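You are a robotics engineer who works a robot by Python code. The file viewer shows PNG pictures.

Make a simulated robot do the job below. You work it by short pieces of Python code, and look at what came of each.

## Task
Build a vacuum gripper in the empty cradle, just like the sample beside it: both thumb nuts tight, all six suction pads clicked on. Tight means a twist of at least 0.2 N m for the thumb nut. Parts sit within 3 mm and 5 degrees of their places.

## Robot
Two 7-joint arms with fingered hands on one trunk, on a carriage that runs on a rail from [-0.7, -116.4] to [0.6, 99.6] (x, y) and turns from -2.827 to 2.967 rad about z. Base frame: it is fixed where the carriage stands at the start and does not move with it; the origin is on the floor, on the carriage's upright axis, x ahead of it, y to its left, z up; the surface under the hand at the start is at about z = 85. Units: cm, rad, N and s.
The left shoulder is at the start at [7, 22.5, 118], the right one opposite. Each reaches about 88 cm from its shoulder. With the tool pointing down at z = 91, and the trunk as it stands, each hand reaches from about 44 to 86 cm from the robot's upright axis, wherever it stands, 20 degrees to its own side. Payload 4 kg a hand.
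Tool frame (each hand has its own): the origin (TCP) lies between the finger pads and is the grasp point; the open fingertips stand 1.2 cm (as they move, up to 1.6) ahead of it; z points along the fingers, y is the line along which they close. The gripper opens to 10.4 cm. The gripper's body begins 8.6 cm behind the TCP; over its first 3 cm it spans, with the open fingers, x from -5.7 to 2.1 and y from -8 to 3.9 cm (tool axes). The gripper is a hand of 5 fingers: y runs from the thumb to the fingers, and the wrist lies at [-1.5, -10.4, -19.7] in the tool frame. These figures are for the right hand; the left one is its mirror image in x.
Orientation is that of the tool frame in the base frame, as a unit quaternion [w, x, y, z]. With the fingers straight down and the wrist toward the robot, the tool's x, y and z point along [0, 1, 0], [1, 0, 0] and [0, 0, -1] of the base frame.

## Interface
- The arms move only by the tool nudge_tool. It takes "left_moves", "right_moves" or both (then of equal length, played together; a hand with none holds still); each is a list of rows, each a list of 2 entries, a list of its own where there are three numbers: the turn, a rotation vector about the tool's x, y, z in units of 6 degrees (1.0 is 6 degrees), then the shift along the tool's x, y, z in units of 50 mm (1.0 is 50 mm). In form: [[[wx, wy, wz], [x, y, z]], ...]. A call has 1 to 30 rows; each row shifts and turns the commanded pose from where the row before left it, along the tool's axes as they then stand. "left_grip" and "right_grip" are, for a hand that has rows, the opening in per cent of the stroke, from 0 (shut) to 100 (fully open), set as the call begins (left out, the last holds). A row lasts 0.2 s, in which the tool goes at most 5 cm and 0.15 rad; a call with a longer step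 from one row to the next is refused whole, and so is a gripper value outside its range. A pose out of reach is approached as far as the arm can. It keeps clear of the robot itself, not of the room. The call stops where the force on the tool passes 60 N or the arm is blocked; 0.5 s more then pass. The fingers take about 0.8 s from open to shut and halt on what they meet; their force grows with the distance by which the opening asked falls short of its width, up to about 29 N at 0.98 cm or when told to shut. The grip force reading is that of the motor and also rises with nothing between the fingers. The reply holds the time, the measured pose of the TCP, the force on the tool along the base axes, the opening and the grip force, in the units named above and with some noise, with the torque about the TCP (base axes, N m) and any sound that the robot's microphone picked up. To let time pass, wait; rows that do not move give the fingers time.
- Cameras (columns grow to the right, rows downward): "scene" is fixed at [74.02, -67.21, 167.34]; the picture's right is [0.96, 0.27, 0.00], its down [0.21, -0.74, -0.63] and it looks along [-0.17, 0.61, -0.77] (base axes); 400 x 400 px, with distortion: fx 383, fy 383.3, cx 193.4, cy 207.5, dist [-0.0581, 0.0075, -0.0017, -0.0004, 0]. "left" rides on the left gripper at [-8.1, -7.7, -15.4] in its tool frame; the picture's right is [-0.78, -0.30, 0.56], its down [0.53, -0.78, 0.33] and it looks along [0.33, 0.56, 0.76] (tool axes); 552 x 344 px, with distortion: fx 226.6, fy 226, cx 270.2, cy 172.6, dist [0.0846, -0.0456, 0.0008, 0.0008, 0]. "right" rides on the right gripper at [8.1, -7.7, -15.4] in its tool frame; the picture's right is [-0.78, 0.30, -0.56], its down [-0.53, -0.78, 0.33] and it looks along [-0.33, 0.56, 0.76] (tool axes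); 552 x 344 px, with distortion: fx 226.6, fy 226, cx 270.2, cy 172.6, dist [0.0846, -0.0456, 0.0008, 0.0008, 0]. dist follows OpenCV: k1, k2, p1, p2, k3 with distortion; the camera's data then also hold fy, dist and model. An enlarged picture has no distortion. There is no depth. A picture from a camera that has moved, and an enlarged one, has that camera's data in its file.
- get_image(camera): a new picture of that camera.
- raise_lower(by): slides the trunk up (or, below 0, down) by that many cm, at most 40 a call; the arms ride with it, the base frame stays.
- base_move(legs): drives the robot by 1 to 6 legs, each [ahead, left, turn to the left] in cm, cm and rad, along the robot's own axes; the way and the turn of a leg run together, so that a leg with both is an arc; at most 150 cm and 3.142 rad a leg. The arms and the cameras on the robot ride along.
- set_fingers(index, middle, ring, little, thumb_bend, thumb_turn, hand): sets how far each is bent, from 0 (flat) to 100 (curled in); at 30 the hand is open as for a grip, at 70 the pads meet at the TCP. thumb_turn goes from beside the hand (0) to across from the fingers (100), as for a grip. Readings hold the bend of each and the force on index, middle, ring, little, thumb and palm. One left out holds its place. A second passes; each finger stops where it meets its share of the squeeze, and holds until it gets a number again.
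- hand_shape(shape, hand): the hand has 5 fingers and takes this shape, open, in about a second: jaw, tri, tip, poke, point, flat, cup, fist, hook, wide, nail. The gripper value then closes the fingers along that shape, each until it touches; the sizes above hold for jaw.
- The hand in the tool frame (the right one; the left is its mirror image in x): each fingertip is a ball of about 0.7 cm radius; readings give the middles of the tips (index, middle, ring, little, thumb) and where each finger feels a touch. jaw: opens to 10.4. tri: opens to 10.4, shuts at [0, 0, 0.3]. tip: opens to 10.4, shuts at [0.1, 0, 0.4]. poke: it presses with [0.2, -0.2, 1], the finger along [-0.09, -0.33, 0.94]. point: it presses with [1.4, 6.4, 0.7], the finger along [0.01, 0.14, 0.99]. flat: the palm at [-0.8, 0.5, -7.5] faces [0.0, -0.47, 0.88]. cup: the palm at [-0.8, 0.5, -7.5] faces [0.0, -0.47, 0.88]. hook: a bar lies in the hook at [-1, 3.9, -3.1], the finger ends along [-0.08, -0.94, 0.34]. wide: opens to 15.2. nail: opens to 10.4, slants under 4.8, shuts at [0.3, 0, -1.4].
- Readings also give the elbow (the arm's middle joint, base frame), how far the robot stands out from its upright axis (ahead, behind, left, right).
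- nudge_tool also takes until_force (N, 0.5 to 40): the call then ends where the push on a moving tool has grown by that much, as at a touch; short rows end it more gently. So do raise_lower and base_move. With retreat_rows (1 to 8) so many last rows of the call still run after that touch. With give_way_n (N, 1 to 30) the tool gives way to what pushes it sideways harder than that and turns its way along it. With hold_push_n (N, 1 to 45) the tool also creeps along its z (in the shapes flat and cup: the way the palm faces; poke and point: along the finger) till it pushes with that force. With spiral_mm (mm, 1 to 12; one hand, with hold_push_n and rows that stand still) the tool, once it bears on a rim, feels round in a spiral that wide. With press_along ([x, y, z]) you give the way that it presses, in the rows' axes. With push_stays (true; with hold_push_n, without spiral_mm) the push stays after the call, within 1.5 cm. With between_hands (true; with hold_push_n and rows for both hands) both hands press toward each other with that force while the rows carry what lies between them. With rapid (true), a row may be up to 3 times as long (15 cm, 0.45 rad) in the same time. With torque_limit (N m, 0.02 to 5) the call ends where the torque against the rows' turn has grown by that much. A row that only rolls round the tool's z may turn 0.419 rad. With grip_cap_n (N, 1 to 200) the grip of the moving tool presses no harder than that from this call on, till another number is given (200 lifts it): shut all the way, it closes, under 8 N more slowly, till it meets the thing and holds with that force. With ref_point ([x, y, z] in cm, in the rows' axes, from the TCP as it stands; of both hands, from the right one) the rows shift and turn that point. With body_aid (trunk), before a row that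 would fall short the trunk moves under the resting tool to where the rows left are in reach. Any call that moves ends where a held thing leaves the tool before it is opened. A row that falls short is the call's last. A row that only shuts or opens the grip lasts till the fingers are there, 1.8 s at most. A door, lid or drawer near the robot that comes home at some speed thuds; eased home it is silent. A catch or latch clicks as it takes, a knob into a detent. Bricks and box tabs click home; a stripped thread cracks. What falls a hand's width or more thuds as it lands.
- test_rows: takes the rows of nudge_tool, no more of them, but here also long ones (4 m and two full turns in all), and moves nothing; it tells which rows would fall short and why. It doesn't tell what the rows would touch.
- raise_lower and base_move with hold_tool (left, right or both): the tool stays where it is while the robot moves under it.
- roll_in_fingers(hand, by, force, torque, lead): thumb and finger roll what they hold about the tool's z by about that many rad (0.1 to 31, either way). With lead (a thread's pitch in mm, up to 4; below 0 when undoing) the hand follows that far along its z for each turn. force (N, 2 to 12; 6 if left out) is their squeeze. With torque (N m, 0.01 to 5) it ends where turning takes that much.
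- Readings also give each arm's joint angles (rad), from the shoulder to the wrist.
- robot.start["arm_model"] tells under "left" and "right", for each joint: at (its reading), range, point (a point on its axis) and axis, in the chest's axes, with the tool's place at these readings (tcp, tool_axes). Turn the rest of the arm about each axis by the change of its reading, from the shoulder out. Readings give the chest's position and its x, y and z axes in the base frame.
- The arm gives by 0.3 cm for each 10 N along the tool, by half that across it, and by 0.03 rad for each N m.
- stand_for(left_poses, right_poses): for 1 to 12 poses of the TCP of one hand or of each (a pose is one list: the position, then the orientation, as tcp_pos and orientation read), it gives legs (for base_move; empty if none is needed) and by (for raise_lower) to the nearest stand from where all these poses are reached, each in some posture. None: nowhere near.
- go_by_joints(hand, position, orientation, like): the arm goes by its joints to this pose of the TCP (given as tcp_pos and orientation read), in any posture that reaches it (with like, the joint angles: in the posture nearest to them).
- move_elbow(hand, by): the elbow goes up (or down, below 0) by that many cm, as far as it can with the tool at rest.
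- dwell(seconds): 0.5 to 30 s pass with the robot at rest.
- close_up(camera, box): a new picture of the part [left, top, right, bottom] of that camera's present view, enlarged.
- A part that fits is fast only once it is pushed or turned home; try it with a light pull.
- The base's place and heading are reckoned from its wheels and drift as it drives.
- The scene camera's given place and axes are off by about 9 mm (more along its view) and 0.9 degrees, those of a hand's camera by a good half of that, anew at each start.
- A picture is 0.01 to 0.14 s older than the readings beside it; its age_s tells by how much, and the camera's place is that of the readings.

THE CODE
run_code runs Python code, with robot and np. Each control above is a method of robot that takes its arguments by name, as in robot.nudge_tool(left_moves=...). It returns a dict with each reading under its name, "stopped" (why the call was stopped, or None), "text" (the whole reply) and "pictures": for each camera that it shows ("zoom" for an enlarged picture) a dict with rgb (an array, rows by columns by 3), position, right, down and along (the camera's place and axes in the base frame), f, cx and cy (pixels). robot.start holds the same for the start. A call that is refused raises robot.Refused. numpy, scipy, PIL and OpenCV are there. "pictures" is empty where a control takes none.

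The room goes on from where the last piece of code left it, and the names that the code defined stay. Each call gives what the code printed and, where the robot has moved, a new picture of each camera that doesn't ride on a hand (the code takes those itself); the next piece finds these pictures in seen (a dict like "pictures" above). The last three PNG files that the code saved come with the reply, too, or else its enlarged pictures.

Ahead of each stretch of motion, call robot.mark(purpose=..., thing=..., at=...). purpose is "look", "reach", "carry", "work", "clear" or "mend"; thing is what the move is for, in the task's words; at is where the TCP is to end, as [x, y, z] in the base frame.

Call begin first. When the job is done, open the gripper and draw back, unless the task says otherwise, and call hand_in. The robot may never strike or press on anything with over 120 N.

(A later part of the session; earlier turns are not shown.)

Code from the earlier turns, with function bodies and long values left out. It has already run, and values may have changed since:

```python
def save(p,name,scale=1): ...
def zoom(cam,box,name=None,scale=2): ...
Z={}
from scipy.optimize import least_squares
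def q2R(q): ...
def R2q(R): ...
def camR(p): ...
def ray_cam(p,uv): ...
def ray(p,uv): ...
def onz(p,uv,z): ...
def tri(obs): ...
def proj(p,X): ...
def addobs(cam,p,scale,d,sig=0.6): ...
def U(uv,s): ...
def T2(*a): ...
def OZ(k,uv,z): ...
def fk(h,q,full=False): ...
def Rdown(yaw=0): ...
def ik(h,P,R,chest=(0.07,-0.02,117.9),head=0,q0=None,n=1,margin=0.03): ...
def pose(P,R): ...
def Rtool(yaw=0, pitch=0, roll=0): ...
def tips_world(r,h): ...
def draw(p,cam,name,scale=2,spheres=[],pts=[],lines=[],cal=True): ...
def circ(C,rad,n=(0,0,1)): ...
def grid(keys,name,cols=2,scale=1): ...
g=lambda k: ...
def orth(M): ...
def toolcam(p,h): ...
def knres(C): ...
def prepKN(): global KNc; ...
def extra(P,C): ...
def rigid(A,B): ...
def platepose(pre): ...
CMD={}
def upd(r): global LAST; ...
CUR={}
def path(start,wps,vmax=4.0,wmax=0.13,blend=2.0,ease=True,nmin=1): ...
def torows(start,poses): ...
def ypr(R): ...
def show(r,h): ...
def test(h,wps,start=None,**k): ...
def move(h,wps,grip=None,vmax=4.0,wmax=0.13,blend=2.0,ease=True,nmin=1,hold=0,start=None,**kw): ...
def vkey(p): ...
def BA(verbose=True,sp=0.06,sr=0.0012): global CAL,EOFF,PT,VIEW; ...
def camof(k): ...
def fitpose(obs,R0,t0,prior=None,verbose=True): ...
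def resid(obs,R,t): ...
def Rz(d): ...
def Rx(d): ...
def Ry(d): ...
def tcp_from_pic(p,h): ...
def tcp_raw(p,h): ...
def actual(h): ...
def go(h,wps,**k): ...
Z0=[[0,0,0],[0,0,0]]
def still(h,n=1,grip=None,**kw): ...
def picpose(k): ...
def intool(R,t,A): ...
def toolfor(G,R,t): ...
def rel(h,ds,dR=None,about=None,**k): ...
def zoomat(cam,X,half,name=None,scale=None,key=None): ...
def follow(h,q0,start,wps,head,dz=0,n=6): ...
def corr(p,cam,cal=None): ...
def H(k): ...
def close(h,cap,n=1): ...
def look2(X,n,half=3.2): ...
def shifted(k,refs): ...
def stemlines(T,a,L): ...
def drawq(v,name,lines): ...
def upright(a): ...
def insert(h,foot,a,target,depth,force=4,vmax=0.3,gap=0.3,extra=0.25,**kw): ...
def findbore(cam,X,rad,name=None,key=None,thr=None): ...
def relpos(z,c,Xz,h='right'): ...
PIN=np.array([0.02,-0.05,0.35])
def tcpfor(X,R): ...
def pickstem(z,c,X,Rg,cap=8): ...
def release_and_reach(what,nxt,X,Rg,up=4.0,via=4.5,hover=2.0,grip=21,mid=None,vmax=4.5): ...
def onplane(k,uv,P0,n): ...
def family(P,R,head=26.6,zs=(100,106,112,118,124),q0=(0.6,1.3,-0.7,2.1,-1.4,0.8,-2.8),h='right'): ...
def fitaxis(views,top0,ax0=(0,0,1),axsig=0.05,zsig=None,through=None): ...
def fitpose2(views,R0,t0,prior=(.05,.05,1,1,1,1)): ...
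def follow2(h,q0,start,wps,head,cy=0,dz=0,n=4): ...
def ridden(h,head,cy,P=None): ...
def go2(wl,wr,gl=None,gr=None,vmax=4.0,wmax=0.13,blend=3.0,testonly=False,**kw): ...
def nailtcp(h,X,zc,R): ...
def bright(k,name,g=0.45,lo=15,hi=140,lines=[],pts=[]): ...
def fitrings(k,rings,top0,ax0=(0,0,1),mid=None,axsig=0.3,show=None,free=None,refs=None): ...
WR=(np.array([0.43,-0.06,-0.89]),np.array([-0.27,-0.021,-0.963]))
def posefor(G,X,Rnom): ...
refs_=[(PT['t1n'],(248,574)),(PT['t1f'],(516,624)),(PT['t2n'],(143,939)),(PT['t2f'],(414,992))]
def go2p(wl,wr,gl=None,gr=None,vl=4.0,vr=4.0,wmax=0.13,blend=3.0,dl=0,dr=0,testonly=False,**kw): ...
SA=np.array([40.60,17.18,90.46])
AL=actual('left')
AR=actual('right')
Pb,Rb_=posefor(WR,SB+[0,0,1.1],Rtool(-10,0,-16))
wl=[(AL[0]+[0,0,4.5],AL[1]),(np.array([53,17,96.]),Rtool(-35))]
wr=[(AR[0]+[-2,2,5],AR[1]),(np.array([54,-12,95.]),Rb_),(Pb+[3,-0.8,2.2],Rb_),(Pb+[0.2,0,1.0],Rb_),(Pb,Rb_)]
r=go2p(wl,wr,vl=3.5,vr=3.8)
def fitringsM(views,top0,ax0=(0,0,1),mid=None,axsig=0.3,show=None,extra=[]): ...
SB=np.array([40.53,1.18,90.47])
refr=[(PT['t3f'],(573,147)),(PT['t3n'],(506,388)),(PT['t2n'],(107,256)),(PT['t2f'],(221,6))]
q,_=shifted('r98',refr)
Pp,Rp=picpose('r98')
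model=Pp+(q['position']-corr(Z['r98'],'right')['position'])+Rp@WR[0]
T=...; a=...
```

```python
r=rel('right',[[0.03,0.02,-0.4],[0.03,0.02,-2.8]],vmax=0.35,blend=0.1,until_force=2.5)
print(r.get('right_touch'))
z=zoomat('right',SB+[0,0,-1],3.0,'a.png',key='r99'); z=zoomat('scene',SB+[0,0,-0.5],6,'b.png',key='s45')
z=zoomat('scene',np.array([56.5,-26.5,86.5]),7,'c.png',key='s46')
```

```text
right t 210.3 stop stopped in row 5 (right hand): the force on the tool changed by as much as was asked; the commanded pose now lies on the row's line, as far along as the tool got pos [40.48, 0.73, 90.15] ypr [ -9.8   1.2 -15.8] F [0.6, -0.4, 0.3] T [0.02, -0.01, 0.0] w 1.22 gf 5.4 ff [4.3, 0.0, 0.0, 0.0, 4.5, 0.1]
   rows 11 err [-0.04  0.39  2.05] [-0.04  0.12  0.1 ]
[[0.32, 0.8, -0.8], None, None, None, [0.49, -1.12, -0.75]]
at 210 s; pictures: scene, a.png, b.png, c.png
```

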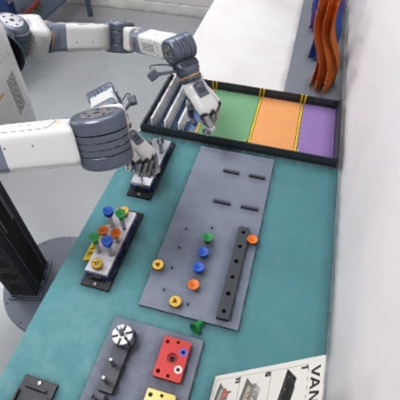

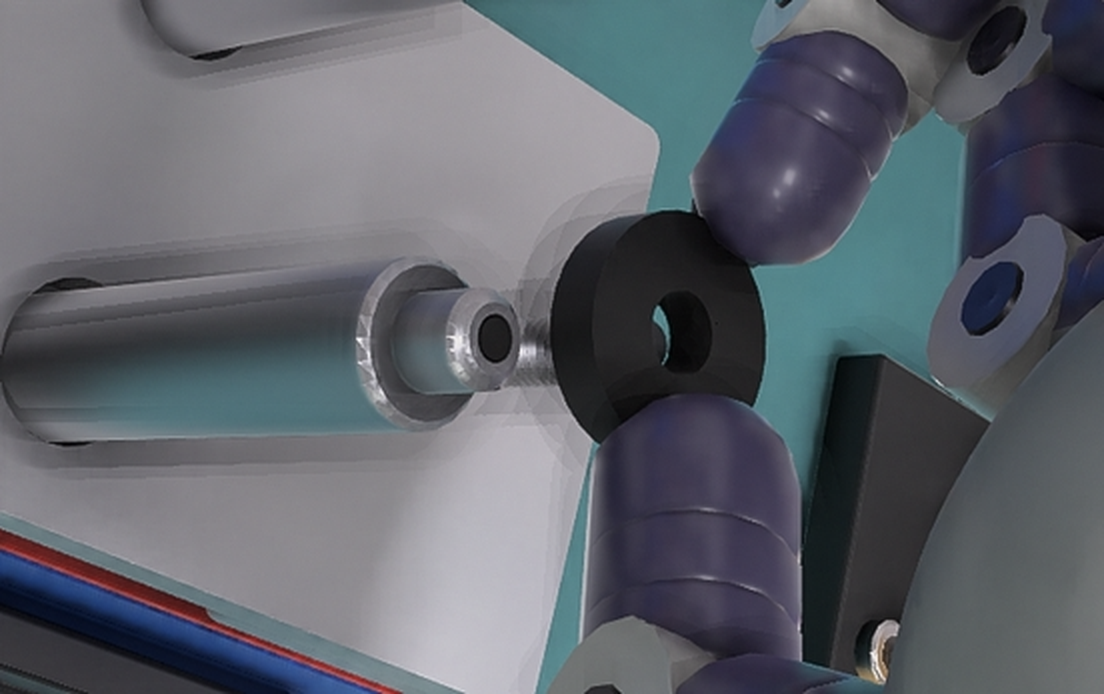

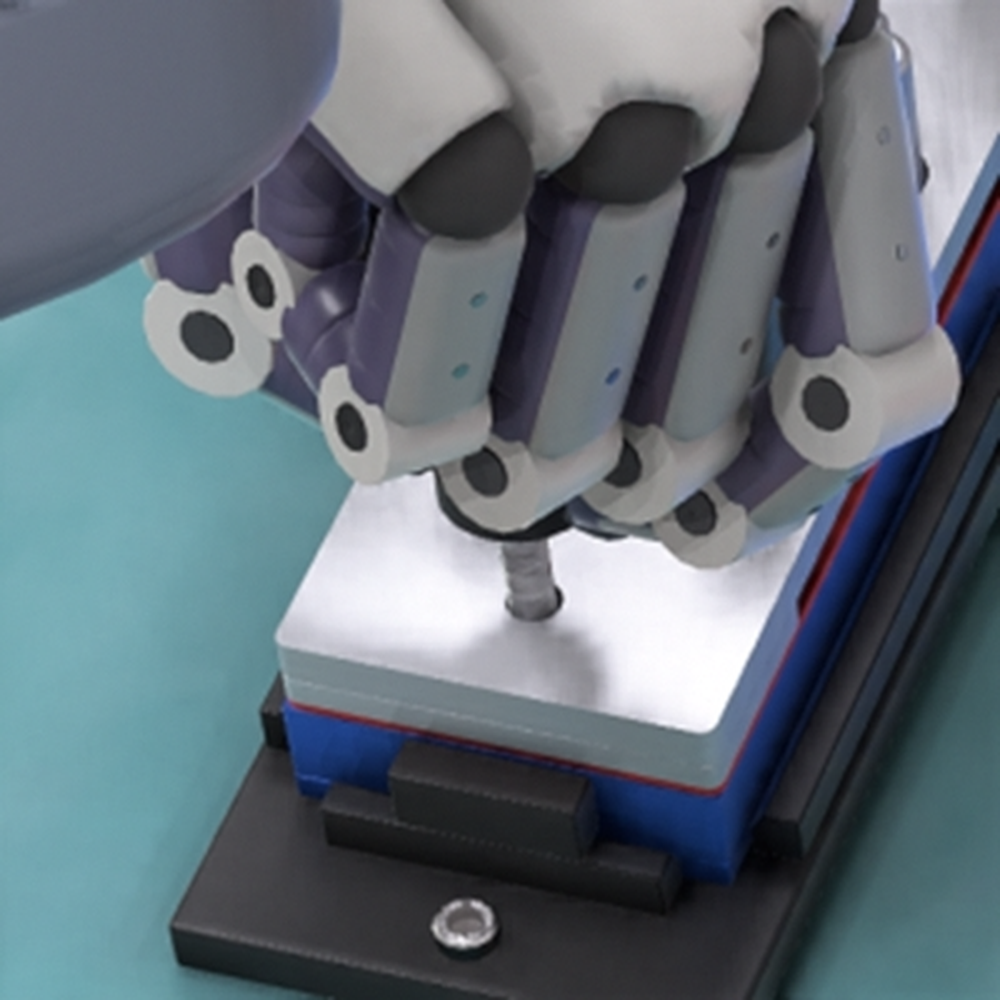

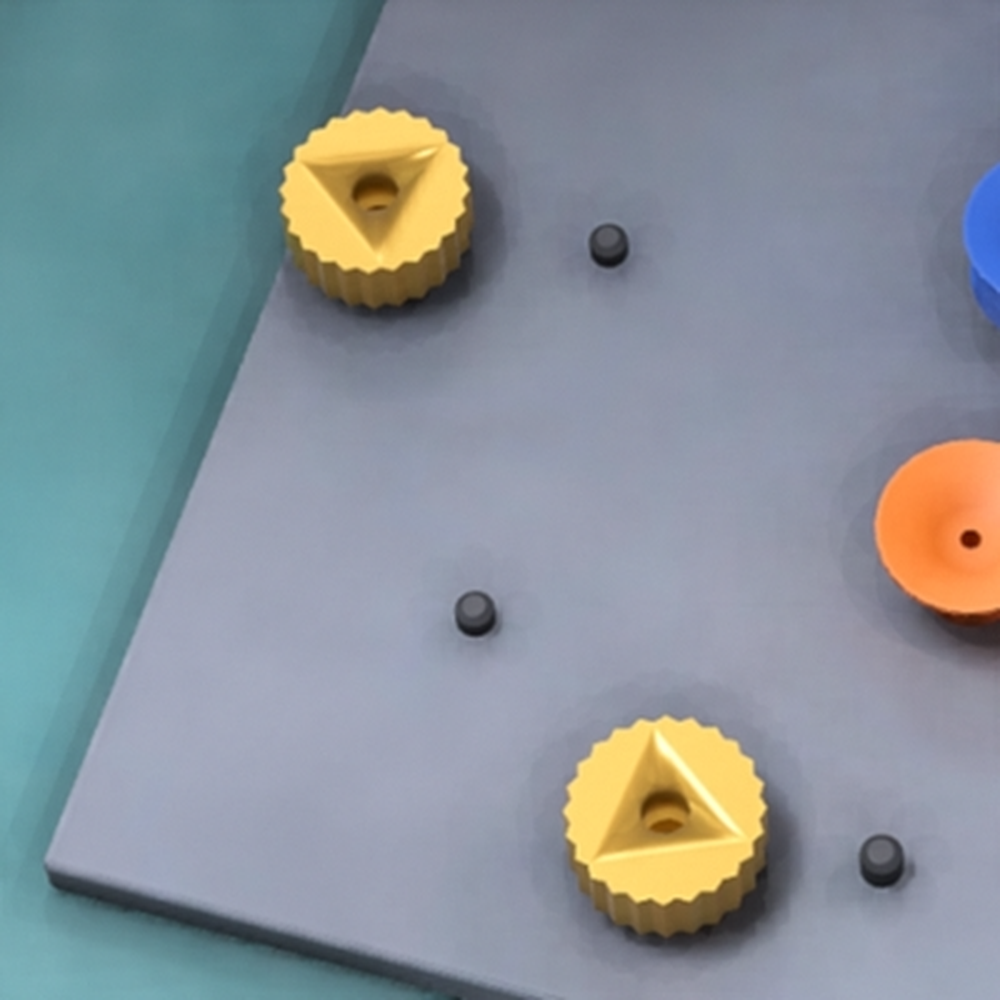

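```python
r=rel('right',[[0.02,-0.06,-0.1],[0.02,-0.07,-2.1]],vmax=0.3,blend=0.05,until_force=3)
print(r.get('right_touch'))
z=zoomat('right',SB+[0,0,-1],3.0,'a.png',key='r100'); z=zoomat('scene',SB+[0,0,-0.5],6,'b.png',key='s47')
```

```text
right t 212.9 stop stopped in row 10 (right hand): the force on the tool changed by as much as was asked; the commanded pose now lies on the row's line, as far along as the tool got pos [40.53, 0.54, 88.39] ypr [ -9.8   1.2 -15.7] F [-0.2, -0.7, 0.4] T [-0.02, 0.02, -0.02] w 1.23 gf 5.3 ff [4.8, 0.0, 0.1, 0.0, 4.8, 0.0]
   rows 10 err [-0.06 -0.01  0.27] [0.13 0.07 0.03]
[[0.29, 0.71, -0.79], None, None, None, [0.48, -1.16, -0.75]]
at 213 s; pictures: scene, a.png, b.png
```

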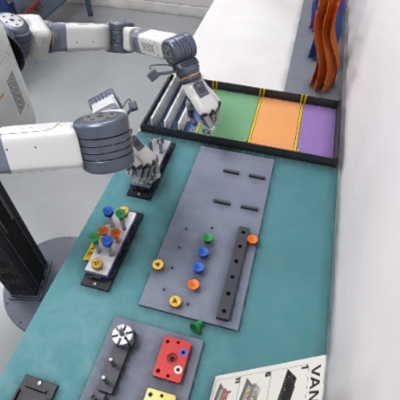

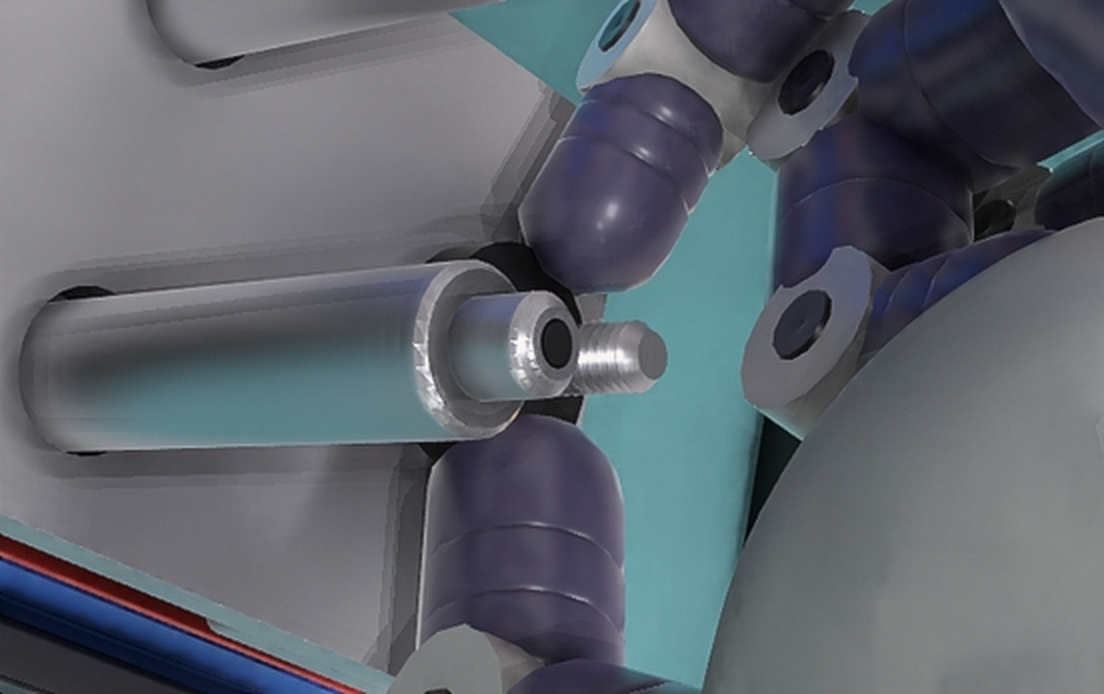

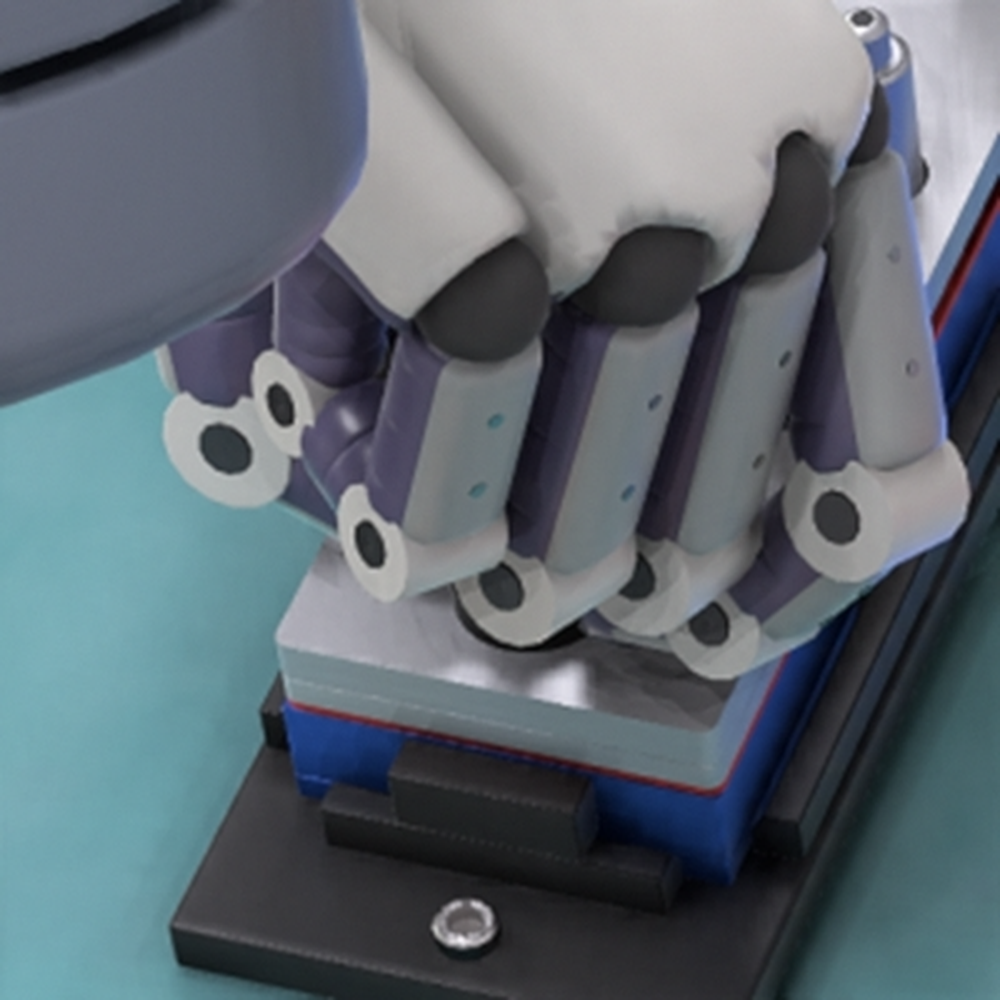

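```python
n1=T2(('l81',(785,201)),('s46',(375.5,188.5))); n2=T2(('l81',(433,327)),('s46',(666,811))); print(n1,n2)
N1=n1[0]; N2=n2[0]
draw(Z['l81'],'left','a.png',2,lines=[circ(N-[0,0,d],r_) for N in (N1,N2) for d,r_ in [(0,1.4),(1.1,1.4),(N[2]-85.6,0.9)]])
Ns=T2(('l80',(675,466)),('r83',(519,483))); print('sample nut',Ns)
S=Ns[0]
draw(Z['l80'],'left','b.png',2,lines=[circ([S[0],S[1],z_],r_) for z_,r_ in [(S[2],1.4),(S[2]-1.1,1.4),(89.05,1.0),(88.55,1.0),(89.05,0.85)]])
z=zoomat('right',SB+[0,0,-0.5],1.2,'c.png',key='r101')
```

```text
(array([ 53.209, -22.613,  87.202]), [0.0, 0.0]) (array([ 59.956, -30.592,  87.235]), [0.0, 0.0])
sample nut (array([ 40.406, -11.794,  90.451]), [0.0, 0.0])
at 213 s; pictures: a.png, b.png, c.png
```

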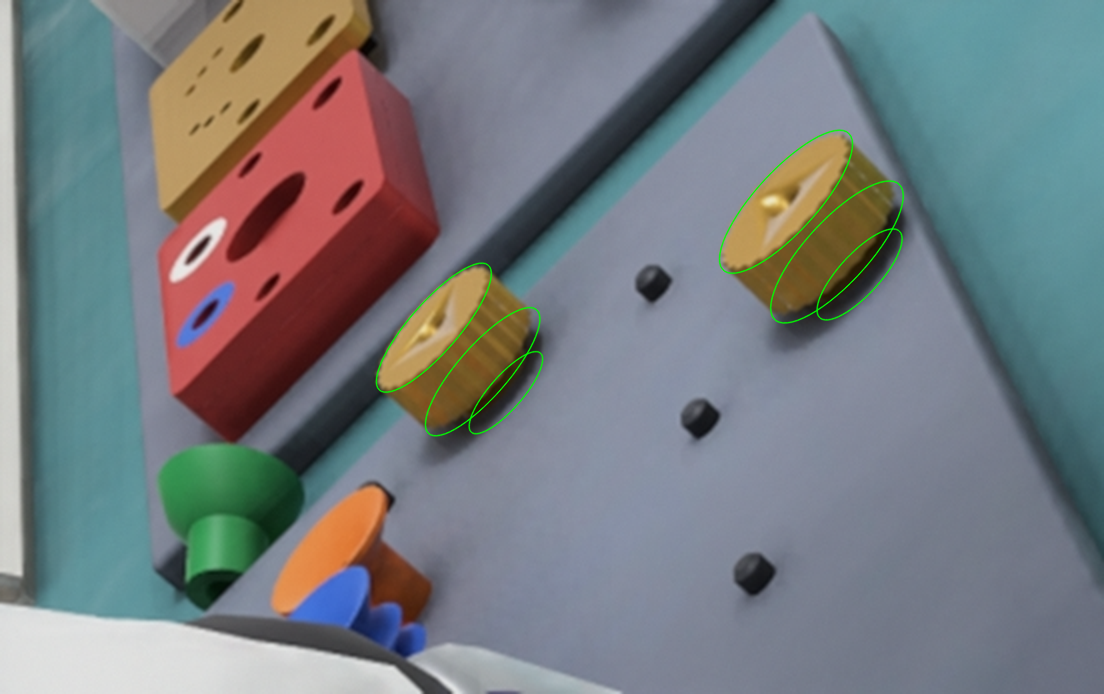

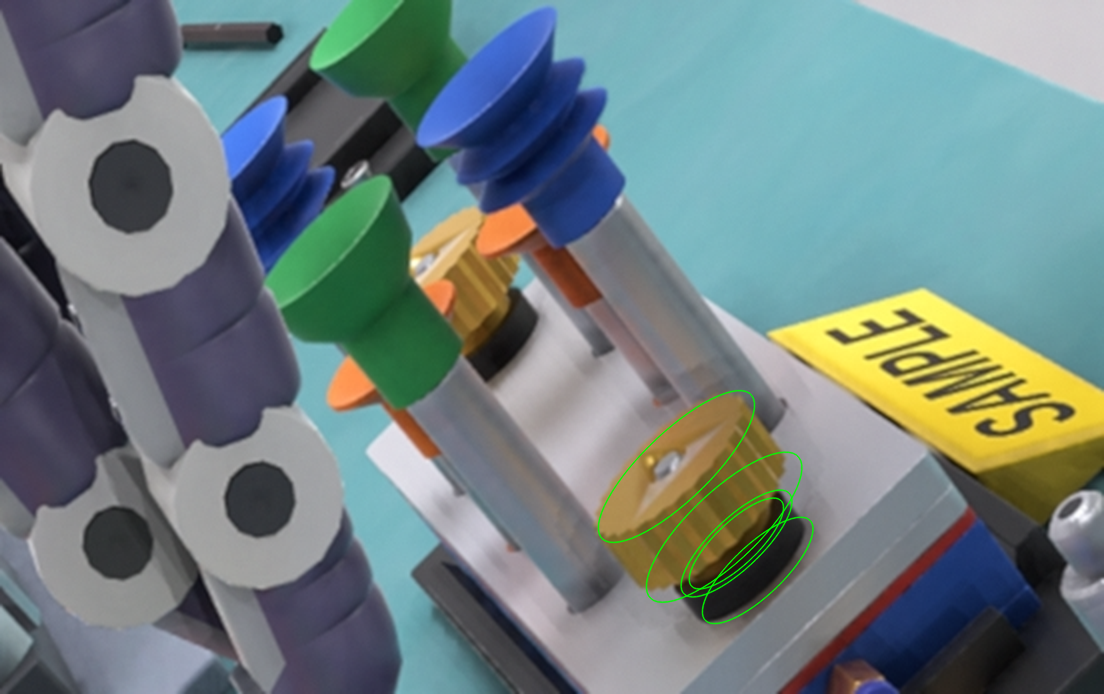

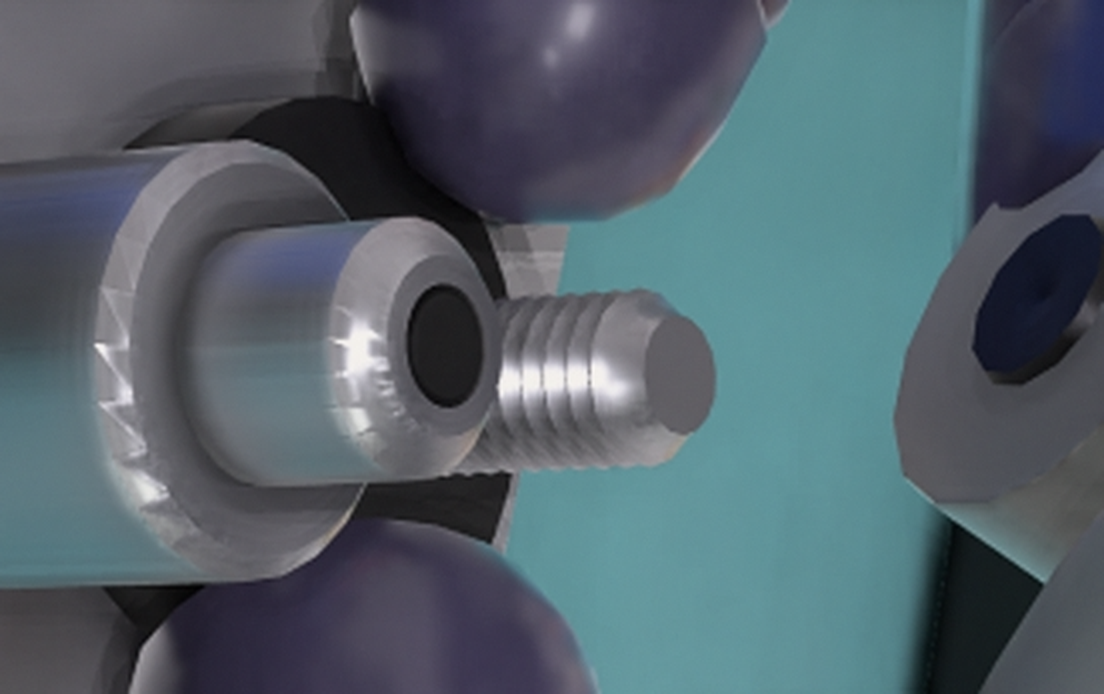

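```python
N1=np.array([53.22,-22.57,87.15]); N2=np.array([59.96,-30.56,87.15])
PINL=np.array([-0.02,-0.05,0.35]); PINS={'left':PINL,'right':PIN}
def tipfor(h,X,R): return np.array(X)-R@PINS[h]
RN1=Rtool(-40); RN2=Rtool(40)
AR=actual('right')
wr=[(AR[0]+[0,-0.5,4.5],AR[1]),(np.array([52,-6,96.]),Rtool(5,0,-8)),(np.array([59,-24,95.]),Rtool(32)),(tipfor('right',N2+[0.3,-0.3,5.0],RN2),RN2)]
wl=[(np.array([55,-8,96.]),Rtool(-38)),(tipfor('left',N1+[0,1,5.0],RN1),RN1),(tipfor('left',N1+[0,0,2.0],RN1),RN1)]
go2p(wl,wr,dl=5,testonly=True)
```

```text
18 right hand would fall short: row 14 (row 14: joint 7 at its end (1 is at the shoulder); short by 0.9 cm and 0.017 rad; another posture of the arm reaches the last pose; with body_aid the robot looks for a place from which the rows are in reach)
left fingertips at the last pose, as now bent (base frame): [[54.9, -24.1, 90.9], [53.6, -21.6, 94.2], [54.4, -20.2, 95.1], [55.1, -19.3, 95.7], [51.6, -21.3, 91.0]]
right fingertips at the last pose, as now bent (base frame): [[61.1, -29.9, 93.9], [60.7, -31.8, 98.2], [61.5, -33.2, 98.9], [62.2, -34.2, 99.4], [59.0, -31.8, 94.0]]
at 213 s; pictures: scene
```

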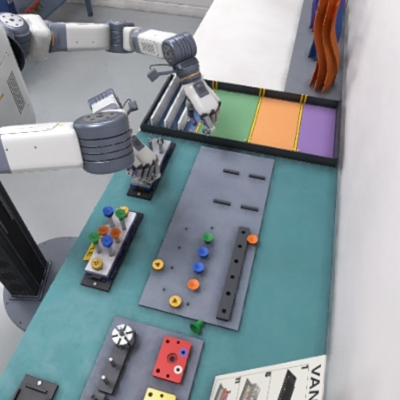

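```python
for yr in [25,15]:
    RN2=Rtool(yr)
    wr=[(AR[0]+[0,-0.5,4.5],AR[1]),(np.array([52,-6,96.]),Rtool(0,0,-8)),(np.array([59,-24,95.]),Rtool(yr-5)),(tipfor('right',N2+[1.0,-1.0,5.0],RN2),RN2)]
    go2p(wl,wr,dl=5,testonly=True)
    follow2('right',LAST['right_joint angles'],AR,wr+[(tipfor('right',N2,RN2),RN2)],14,-8)
```

```text
18 every row is in reach
left fingertips at the last pose, as now bent (base frame): [[54.9, -24.1, 90.9], [53.6, -21.6, 94.2], [54.4, -20.2, 95.1], [55.1, -19.3, 95.7], [51.6, -21.3, 91.0]]
right fingertips at the last pose, as now bent (base frame): [[62.1, -30.8, 93.9], [61.1, -32.6, 98.2], [61.6, -34.1, 98.8], [62.0, -35.3, 99.3], [59.5, -32.1, 94.0]]
   [40.  0. 93.] yaw -10 e 0.0 q [ 1.77  0.08 -1.91  2.   -1.83  1.8  -0.93] elbow [ 45. -21. 124.]
   [52. -6. 96.] yaw 0 e 0.0 q [ 1.87  0.49 -1.97  2.06 -2.06  1.5  -1.32] elbow [ 45. -35. 126.]
   [ 59. -24.  95.] yaw 20 e 0.0 q [ 1.94  1.2  -2.11  2.06 -2.07  0.89 -2.19] elbow [ 33. -55. 122.]
   [ 61. -32.  92.] yaw 25 e 0.0 q [ 1.93  1.35 -2.16  1.91 -1.89  0.73 -2.62] elbow [ 29. -58. 120.]
   [ 60. -31.  88.] yaw 25 e 0.0 q [ 1.82  1.31 -2.2   1.92 -2.07  0.63 -2.46] elbow [ 30. -57. 119.]
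18 every row is in reach
left fingertips at the last pose, as now bent (base frame): [[54.9, -24.1, 90.9], [53.6, -21.6, 94.2], [54.4, -20.2, 95.1], [55.1, -19.3, 95.7], [51.6, -21.3, 91.0]]
right fingertips at the last pose, as now bent (base frame): [[62.2, -31.0, 93.9], [61.0, -32.6, 98.2], [61.2, -34.2, 98.9], [61.4, -35.4, 99.4], [59.4, -31.9, 94.0]]
   [40.  0. 93.] yaw -10 e 0.0 q [ 1.77  0.08 -1.91  2.   -1.83  1.8  -0.93] elbow [ 45. -21. 124.]
   [52. -6. 96.] yaw 0 e 0.0 q [ 1.87  0.49 -1.97  2.06 -2.06  1.5  -1.32] elbow [ 45. -35. 126.]
   [ 59. -24.  95.] yaw 10 e 0.0 q [ 1.93  1.17 -2.1   2.08 -2.16  1.01 -1.95] elbow [ 34. -54. 122.]
   [ 61. -32.  92.] yaw 15 e 0.0 q [ 1.93  1.34 -2.16  1.96 -2.06  0.82 -2.32] elbow [ 29. -58. 120.]
   [ 60. -31.  88.] yaw 15 e 0.0 q [ 1.81  1.3  -2.19  1.96 -2.24  0.73 -2.15] elbow [ 31. -57. 119.]
at 213 s; pictures: scene
```

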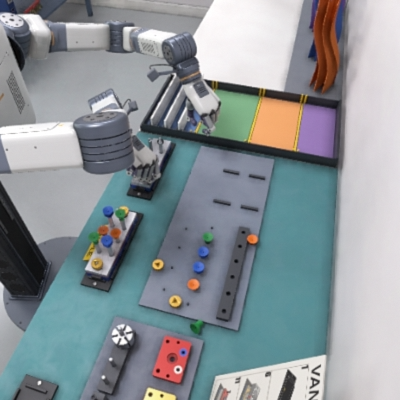

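```python
RN2=Rtool(22)
wr=[(AR[0]+[0,-0.5,4.5],AR[1]),(np.array([52,-6,96.]),Rtool(0,0,-8)),(np.array([60,-24,95.]),Rtool(17)),(tipfor('right',N2+[2.0,-2.5,5.0],RN2),RN2)]
robot.mark(purpose="clear",thing="washer",at=[float(v) for v in wr[0][0]])
r=still('right',1,grip=27)
robot.mark(purpose="reach",thing="thumb nuts",at=[float(v) for v in N1])
r=robot.hand_shape(shape='tip',hand='left'); upd(r)
r=go2p(wl,wr,dl=5,gl=37)
print(r['left_fingertips'])
z=zoomat('left',N1,3.5,'a.png',key='l102'); z=zoomat('scene',np.array([40.6,9,89]),11,'b.png',key='s48')
```

```text
right t 214.2 stop None pos [40.54, 0.54, 88.37] ypr [-10.    1.1 -15.8] F [-0.1, -0.5, 0.3] T [0.05, -0.01, -0.01] w 2.73 gf 0.1 ff [0.0, 0.0, 0.0, 0.0, 0.0, 0.0]
   tips [[0.22, 2.12, -1.4], [-0.91, -0.47, -4.72], [-2.49, -0.59, -5.79], [-3.67, -0.75, -6.39], [0.27, -2.18, -1.47]] touch None mean [0.09, -0.32, 0.31]
left t 219.5 stop None pos [53.15, -22.61, 89.44] ypr [-39.7   0.   -0.1] F [-0.1, -0.9, 0.6] T [0.0, 0.02, 0.03] w 3.97 gf 0.0 ff [0.0, 0.1, 0.1, 0.1, 0.0, 0.1]
   rows 18 err [-0.12 -0.02 -0.06] touch None q [1.33, -0.195, -1.56, 1.304, 0.949, -1.03, 0.667] elbow [34.28, 15.07, 109.79]
right t 219.5 stop None pos [62.07, -33.15, 92.41] ypr [21.9  0.2  0.3] F [0.5, 0.3, -0.2] T [-0.02, -0.03, -0.03] w 2.7 gf 0.0 ff [0.0, 0.0, 0.0, 0.0, 0.1, 0.1]
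   rows 18 err [ 0.06 -0.09 -0.09] touch None q [1.934, 1.353, -2.161, 1.866, -1.874, 0.733, -2.62] elbow [28.67, -57.81, 119.85]
[[0.0, 2.65, 0.39], [0.86, -0.42, -4.67], [2.45, -0.63, -5.53], [3.65, -0.78, -6.21], [-0.01, -2.66, 0.3]]
at 220 s; pictures: scene, a.png, b.png
```

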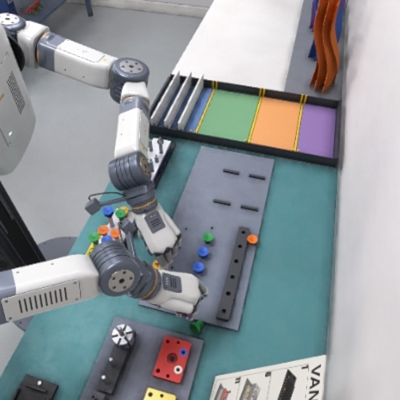

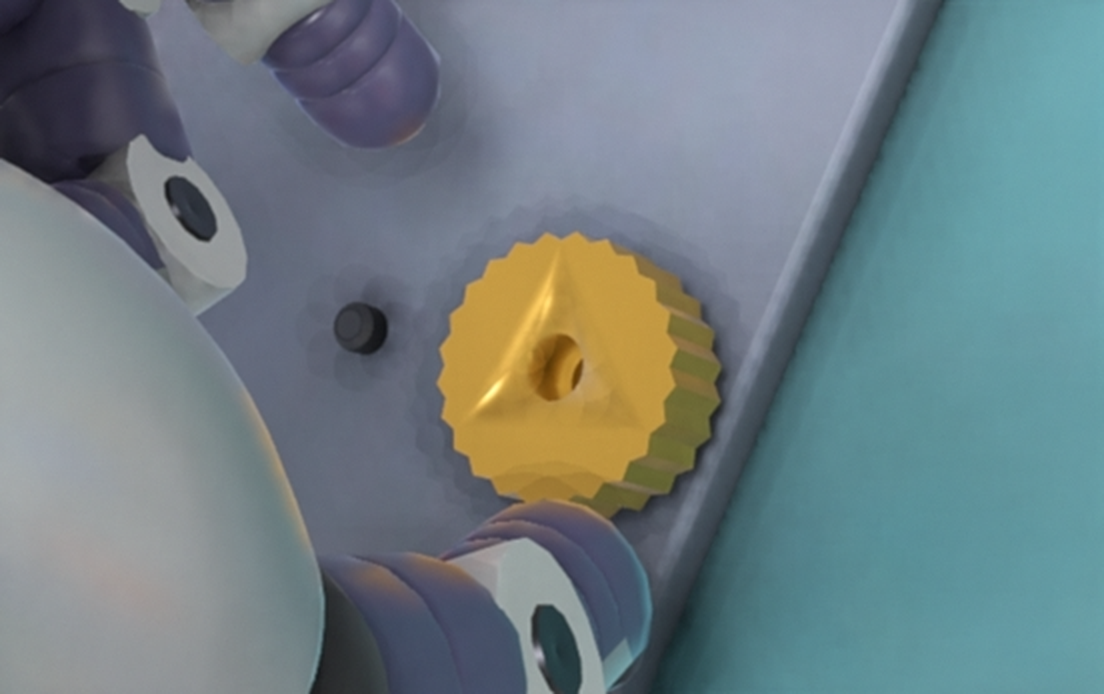

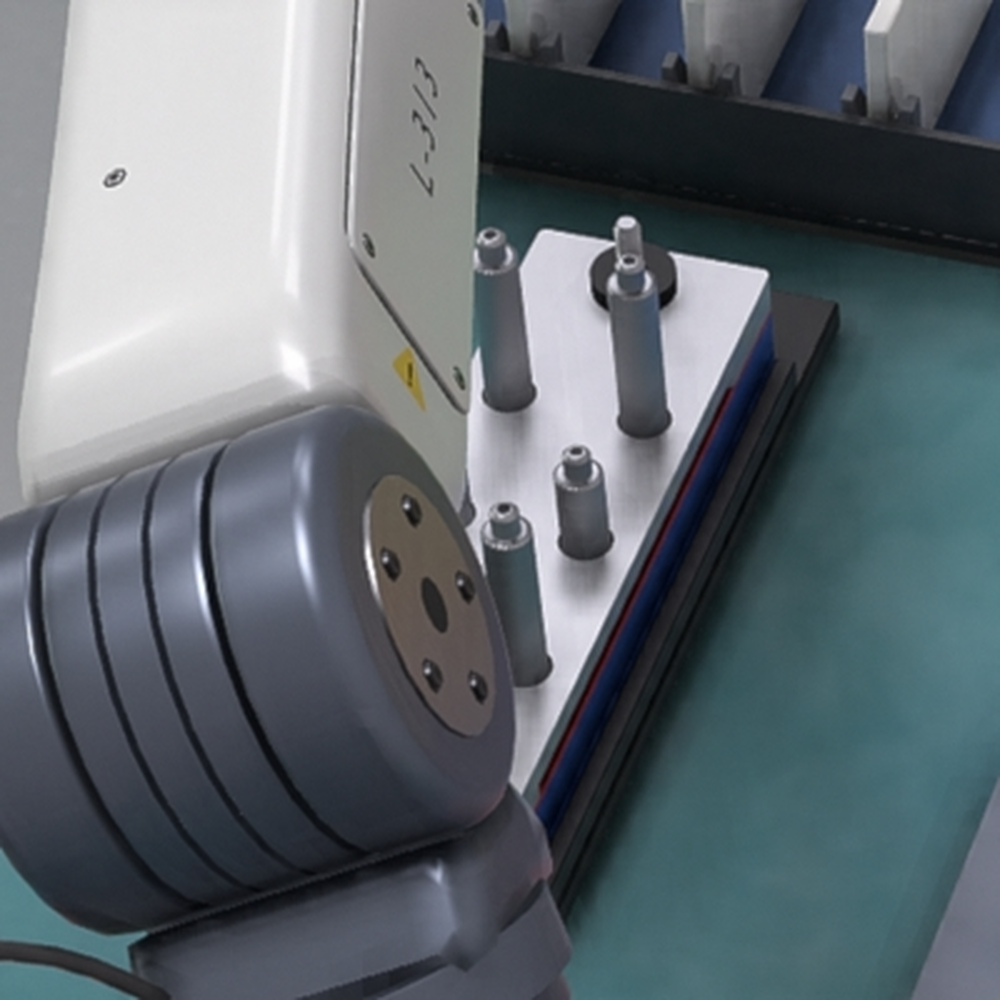

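```python
X=relpos(Z['l102'],U((558,368),2),87.2,'left'); print(X,N1)
T,a=fitringsM([('l102',None,[(0,0,[(558,368)]),(1.36,0,[(438,385),(570,232),(677,350),(495,492),(465,284)]),(1.36,0.95,[(721,365),(705,463),(684,282)])])],X,mid=(X,0,0.5),axsig=0.01)
Xg=np.array([0.5*(X[0]+N1[0]),0.5*(X[1]+N1[1]),86.8])
r=go('left',[(tipfor('left',Xg+[0,0,1.2],RN1),RN1),(tipfor('left',Xg,RN1),RN1)],vmax=0.9,blend=0.5,until_force=3)
print(r.get('left_touch'))
z=zoomat('left',Xg,3.0,key='l103'); P,R=picpose('l103'); Xn=OZ('l103',(552,344),87.2)
draw(Z['l103'],'left','a.png',2,lines=[circ(P+R@PINL+[0,0,0.4],1.36)])
```

```text
[ 53.078 -22.444  87.219] [ 53.22 -22.57  87.15]
top [ 53.164 -22.414  87.165] axis [0.    0.004 1.   ] tilt 0.3 res [-2.1  0.2 -0.1 -0.3 -2.1 -1.6  2.5 -1.4  3.4 -0.7  0.2  0.1 -0.1  0.1 -0.4]
left t 220.9 stop None pos [53.25, -22.55, 87.19] ypr [-40.3   0.1  -0.2] F [0.8, 0.0, 0.1] T [-0.02, 0.0, 0.01] w 3.97 gf 0.1 ff [0.0, 0.0, 0.0, 0.0, 0.1, 0.1]
   rows 4 err [ 0.05 -0.03  0.04] [-0.1   0.21 -0.31]
None
at 221 s; pictures: scene, a.png
```

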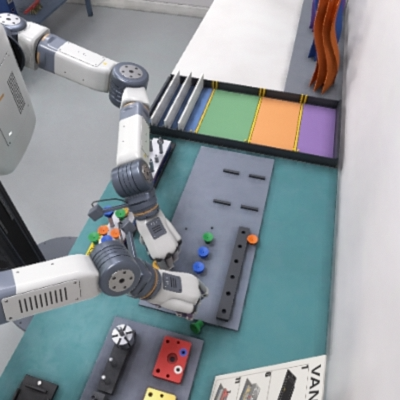

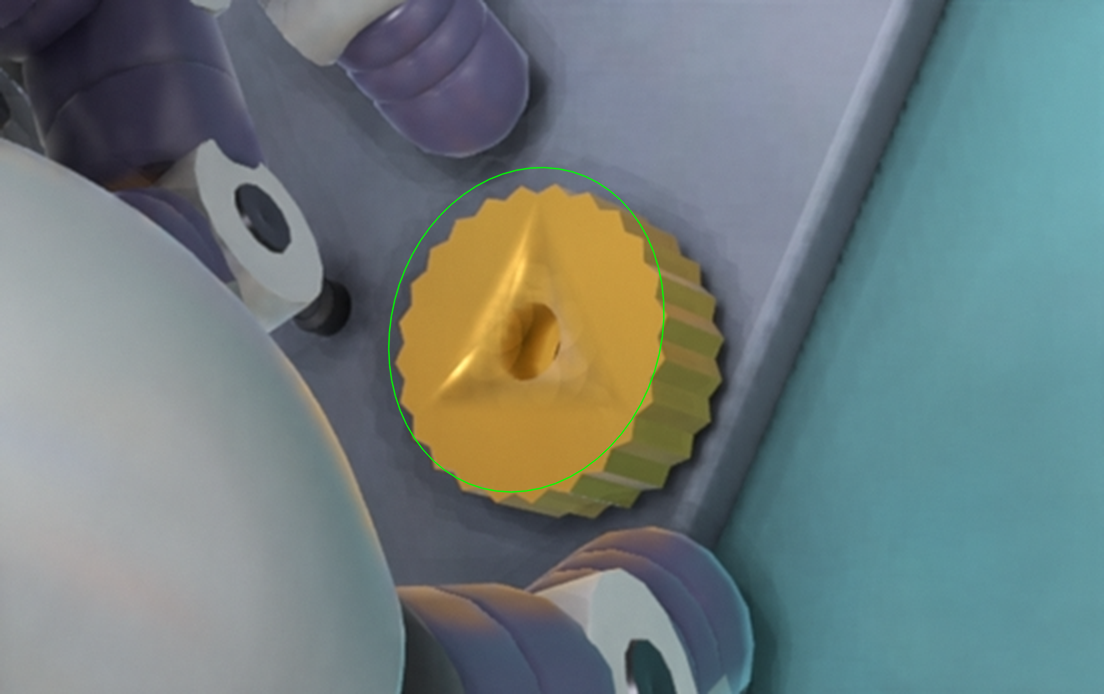

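```python
r=close('left',8)
z=zoomat('left',Xg,3.0,'a.png',key='l104')
```

```text
left t 222.3 stop None pos [53.25, -22.55, 87.18] ypr [-40.3   0.1  -0.2] F [0.0, 0.8, 1.0] T [-0.02, -0.03, 0.02] w 2.5 gf 7.6 ff [5.6, 0.1, 0.0, 0.0, 5.6, 0.0]
   tips [[-0.02, 1.9, 0.28], [0.91, -0.39, -4.89], [2.45, -0.73, -5.79], [3.63, -0.73, -6.35], [-0.01, -1.72, 0.29]] touch [[-0.18, 1.55, 0.25], None, None, None, [0.06, -1.21, 0.34]] mean [0.01, 0.06, 0.1]
at 222 s; pictures: scene, a.png
```

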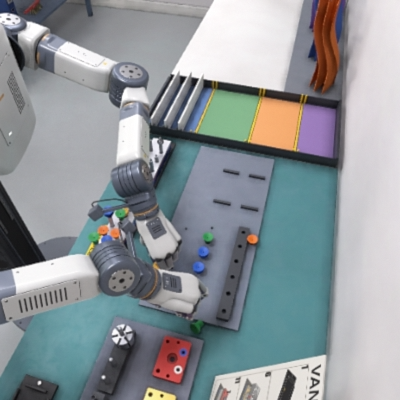

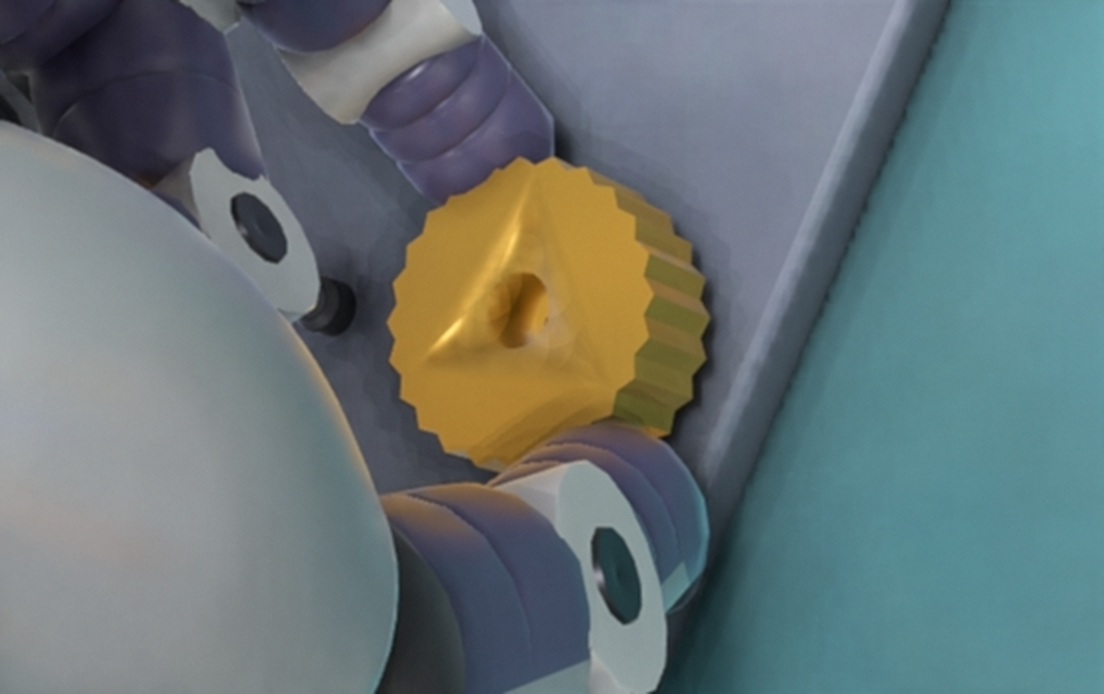

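```python
AL=actual('left')
GN=(np.array([-0.06,0.15,1.47]),AL[1].T@np.array([0,0,1.]))
Pa,Ra_=posefor(GN,SA+[0,0,0.6],Rtool(5)); print(Pa,ypr(Ra_))
w=[(AL[0]+[0,0,6],AL[1]),(np.array([53,8,95.]),Rtool(-12)),(Pa+[5,0.3,2.0],Ra_),(Pa+[0.3,0,1.2],Ra_),(Pa,Ra_)]
t=test('left',w+[(Pa-[0,0,2.2],Ra_),(Pa-[0,0,2.2],Rtool(-40))]); print(t)
if t.startswith('every'):
    robot.mark(purpose="carry",thing="thumb nut",at=[float(v) for v in Pa-[0,0,0.8]])
    r=go('left',w,vmax=3.8,blend=3)
    print(r.get('left_touch'),r['left_elbow'],r['left_joint angles'])
    z=zoomat('left',SA+[0,-1.5,0.8],5.0,'a.png',key='l105'); z=zoomat('scene',SA+[0,0,0.5],6,'b.png',key='s49')
```

```text
[40.448 17.23  92.53 ] [ 5.     0.098 -0.123]
every row is in reach
left fingertips at the last pose, as now bent (base frame): [[42.0, 16.0, 89.9], [40.7, 18.1, 95.1], [41.5, 19.6, 96.0], [42.2, 20.5, 96.6], [39.2, 18.3, 89.9]]
left t 226.9 stop None pos [40.42, 17.16, 92.41] ypr [ 4.8 -0.2 -0.4] F [-0.5, -0.5, -0.3] T [0.03, 0.03, 0.0] w 2.43 gf 8.1 ff [7.0, 0.0, 0.0, 0.1, 6.9, 0.0]
   rows 17 err [-0.03 -0.07 -0.12] [-0.26 -0.35 -0.22]
[[-0.12, 1.49, 0.27], None, None, None, [-0.15, -1.11, 0.31]] [14.72, 46.21, 111.9] [1.297, 0.949, -1.484, 2.344, 0.747, -1.37, 1.286]
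at 227 s; pictures: scene, a.png, b.png
```

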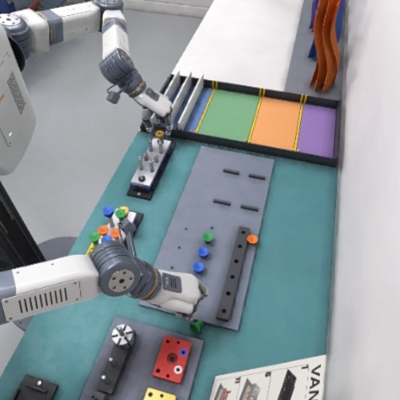

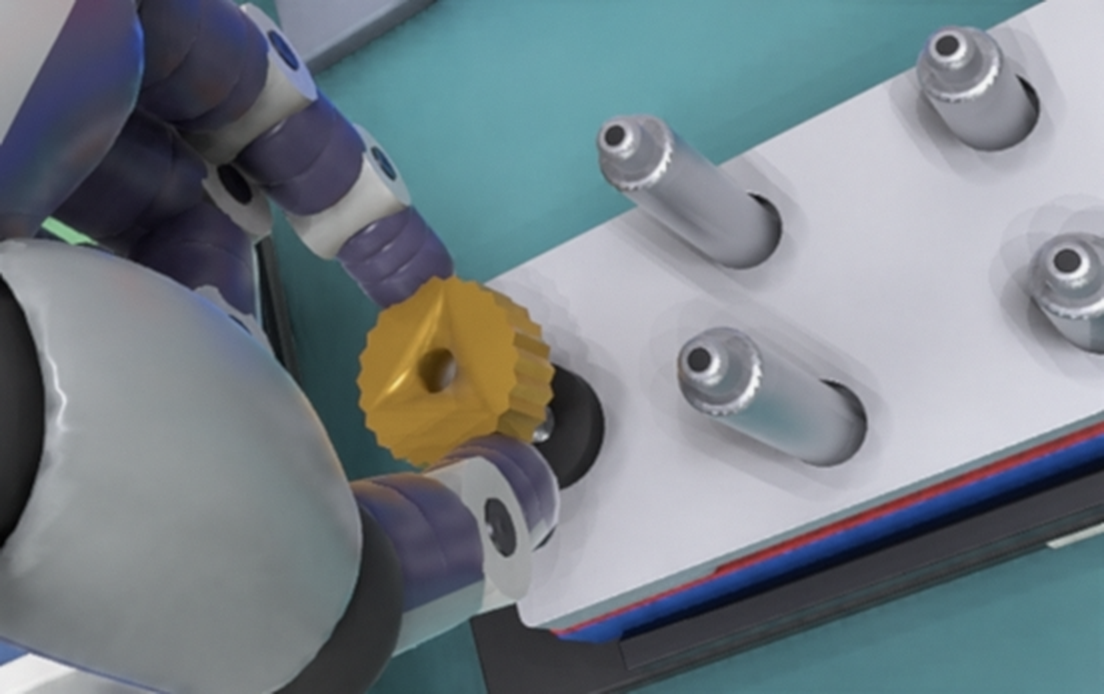

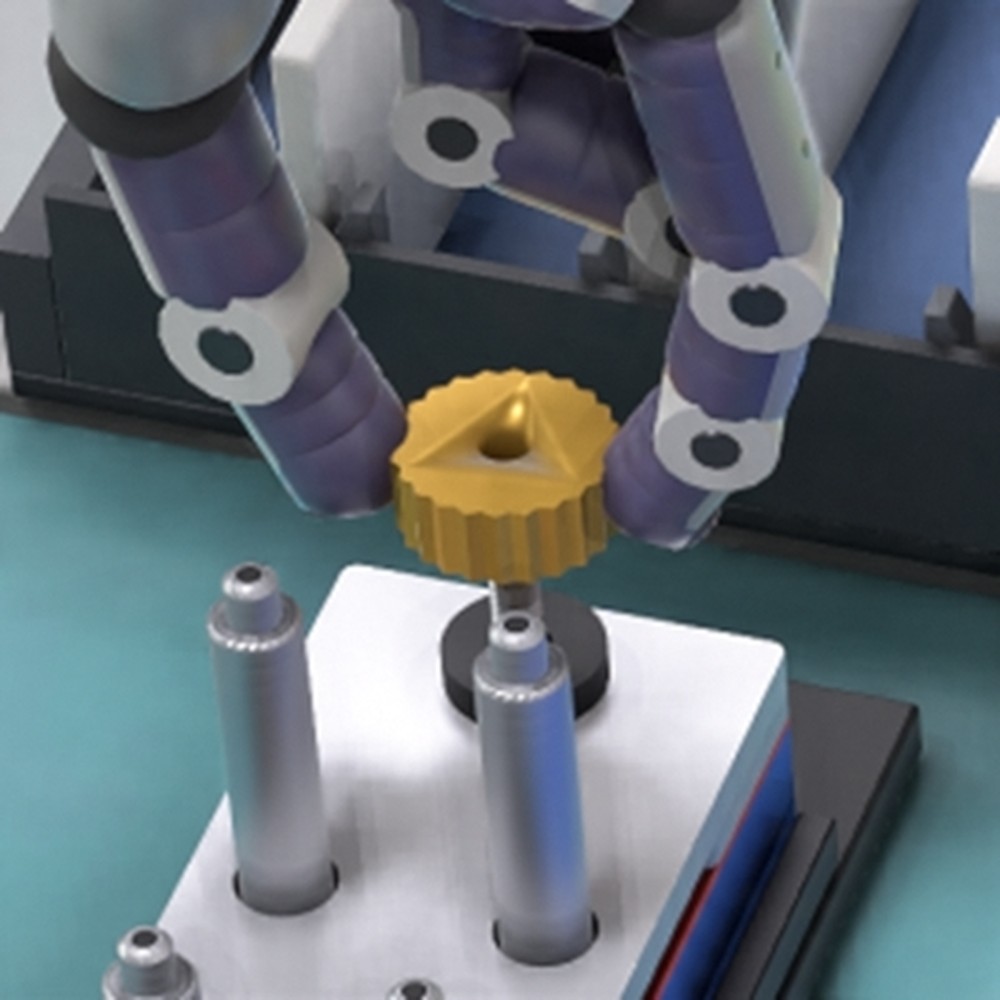

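```python
refl=[(PT['t1f'],(614,136)),(PT['t1n'],(699,359)),(PT['t2f'],(947,45)),(PT['t2n'],(1067,261))]
ql,_=shifted('l105',refl); qs,_=shifted('s49',refs_)
Xh=tri([(ql,U((437,370),2)),(qs,U((505,443),2.5))]); print(Xh)
z=zoomat('left',Xh[0]-[0,0,0.4],2.0,'a.png',key='l106'); z=zoomat('scene',Xh[0]-[0,0,0.8],2.6,'b.png',key='s50')
```

```text
l105 shift [-0.015 -0.128 -0.038]
   s49 shift [-0.01   0.013 -0.021]
(array([40.726, 16.992, 92.278]), [0.01, 0.01])
at 227 s; pictures: a.png, b.png
```

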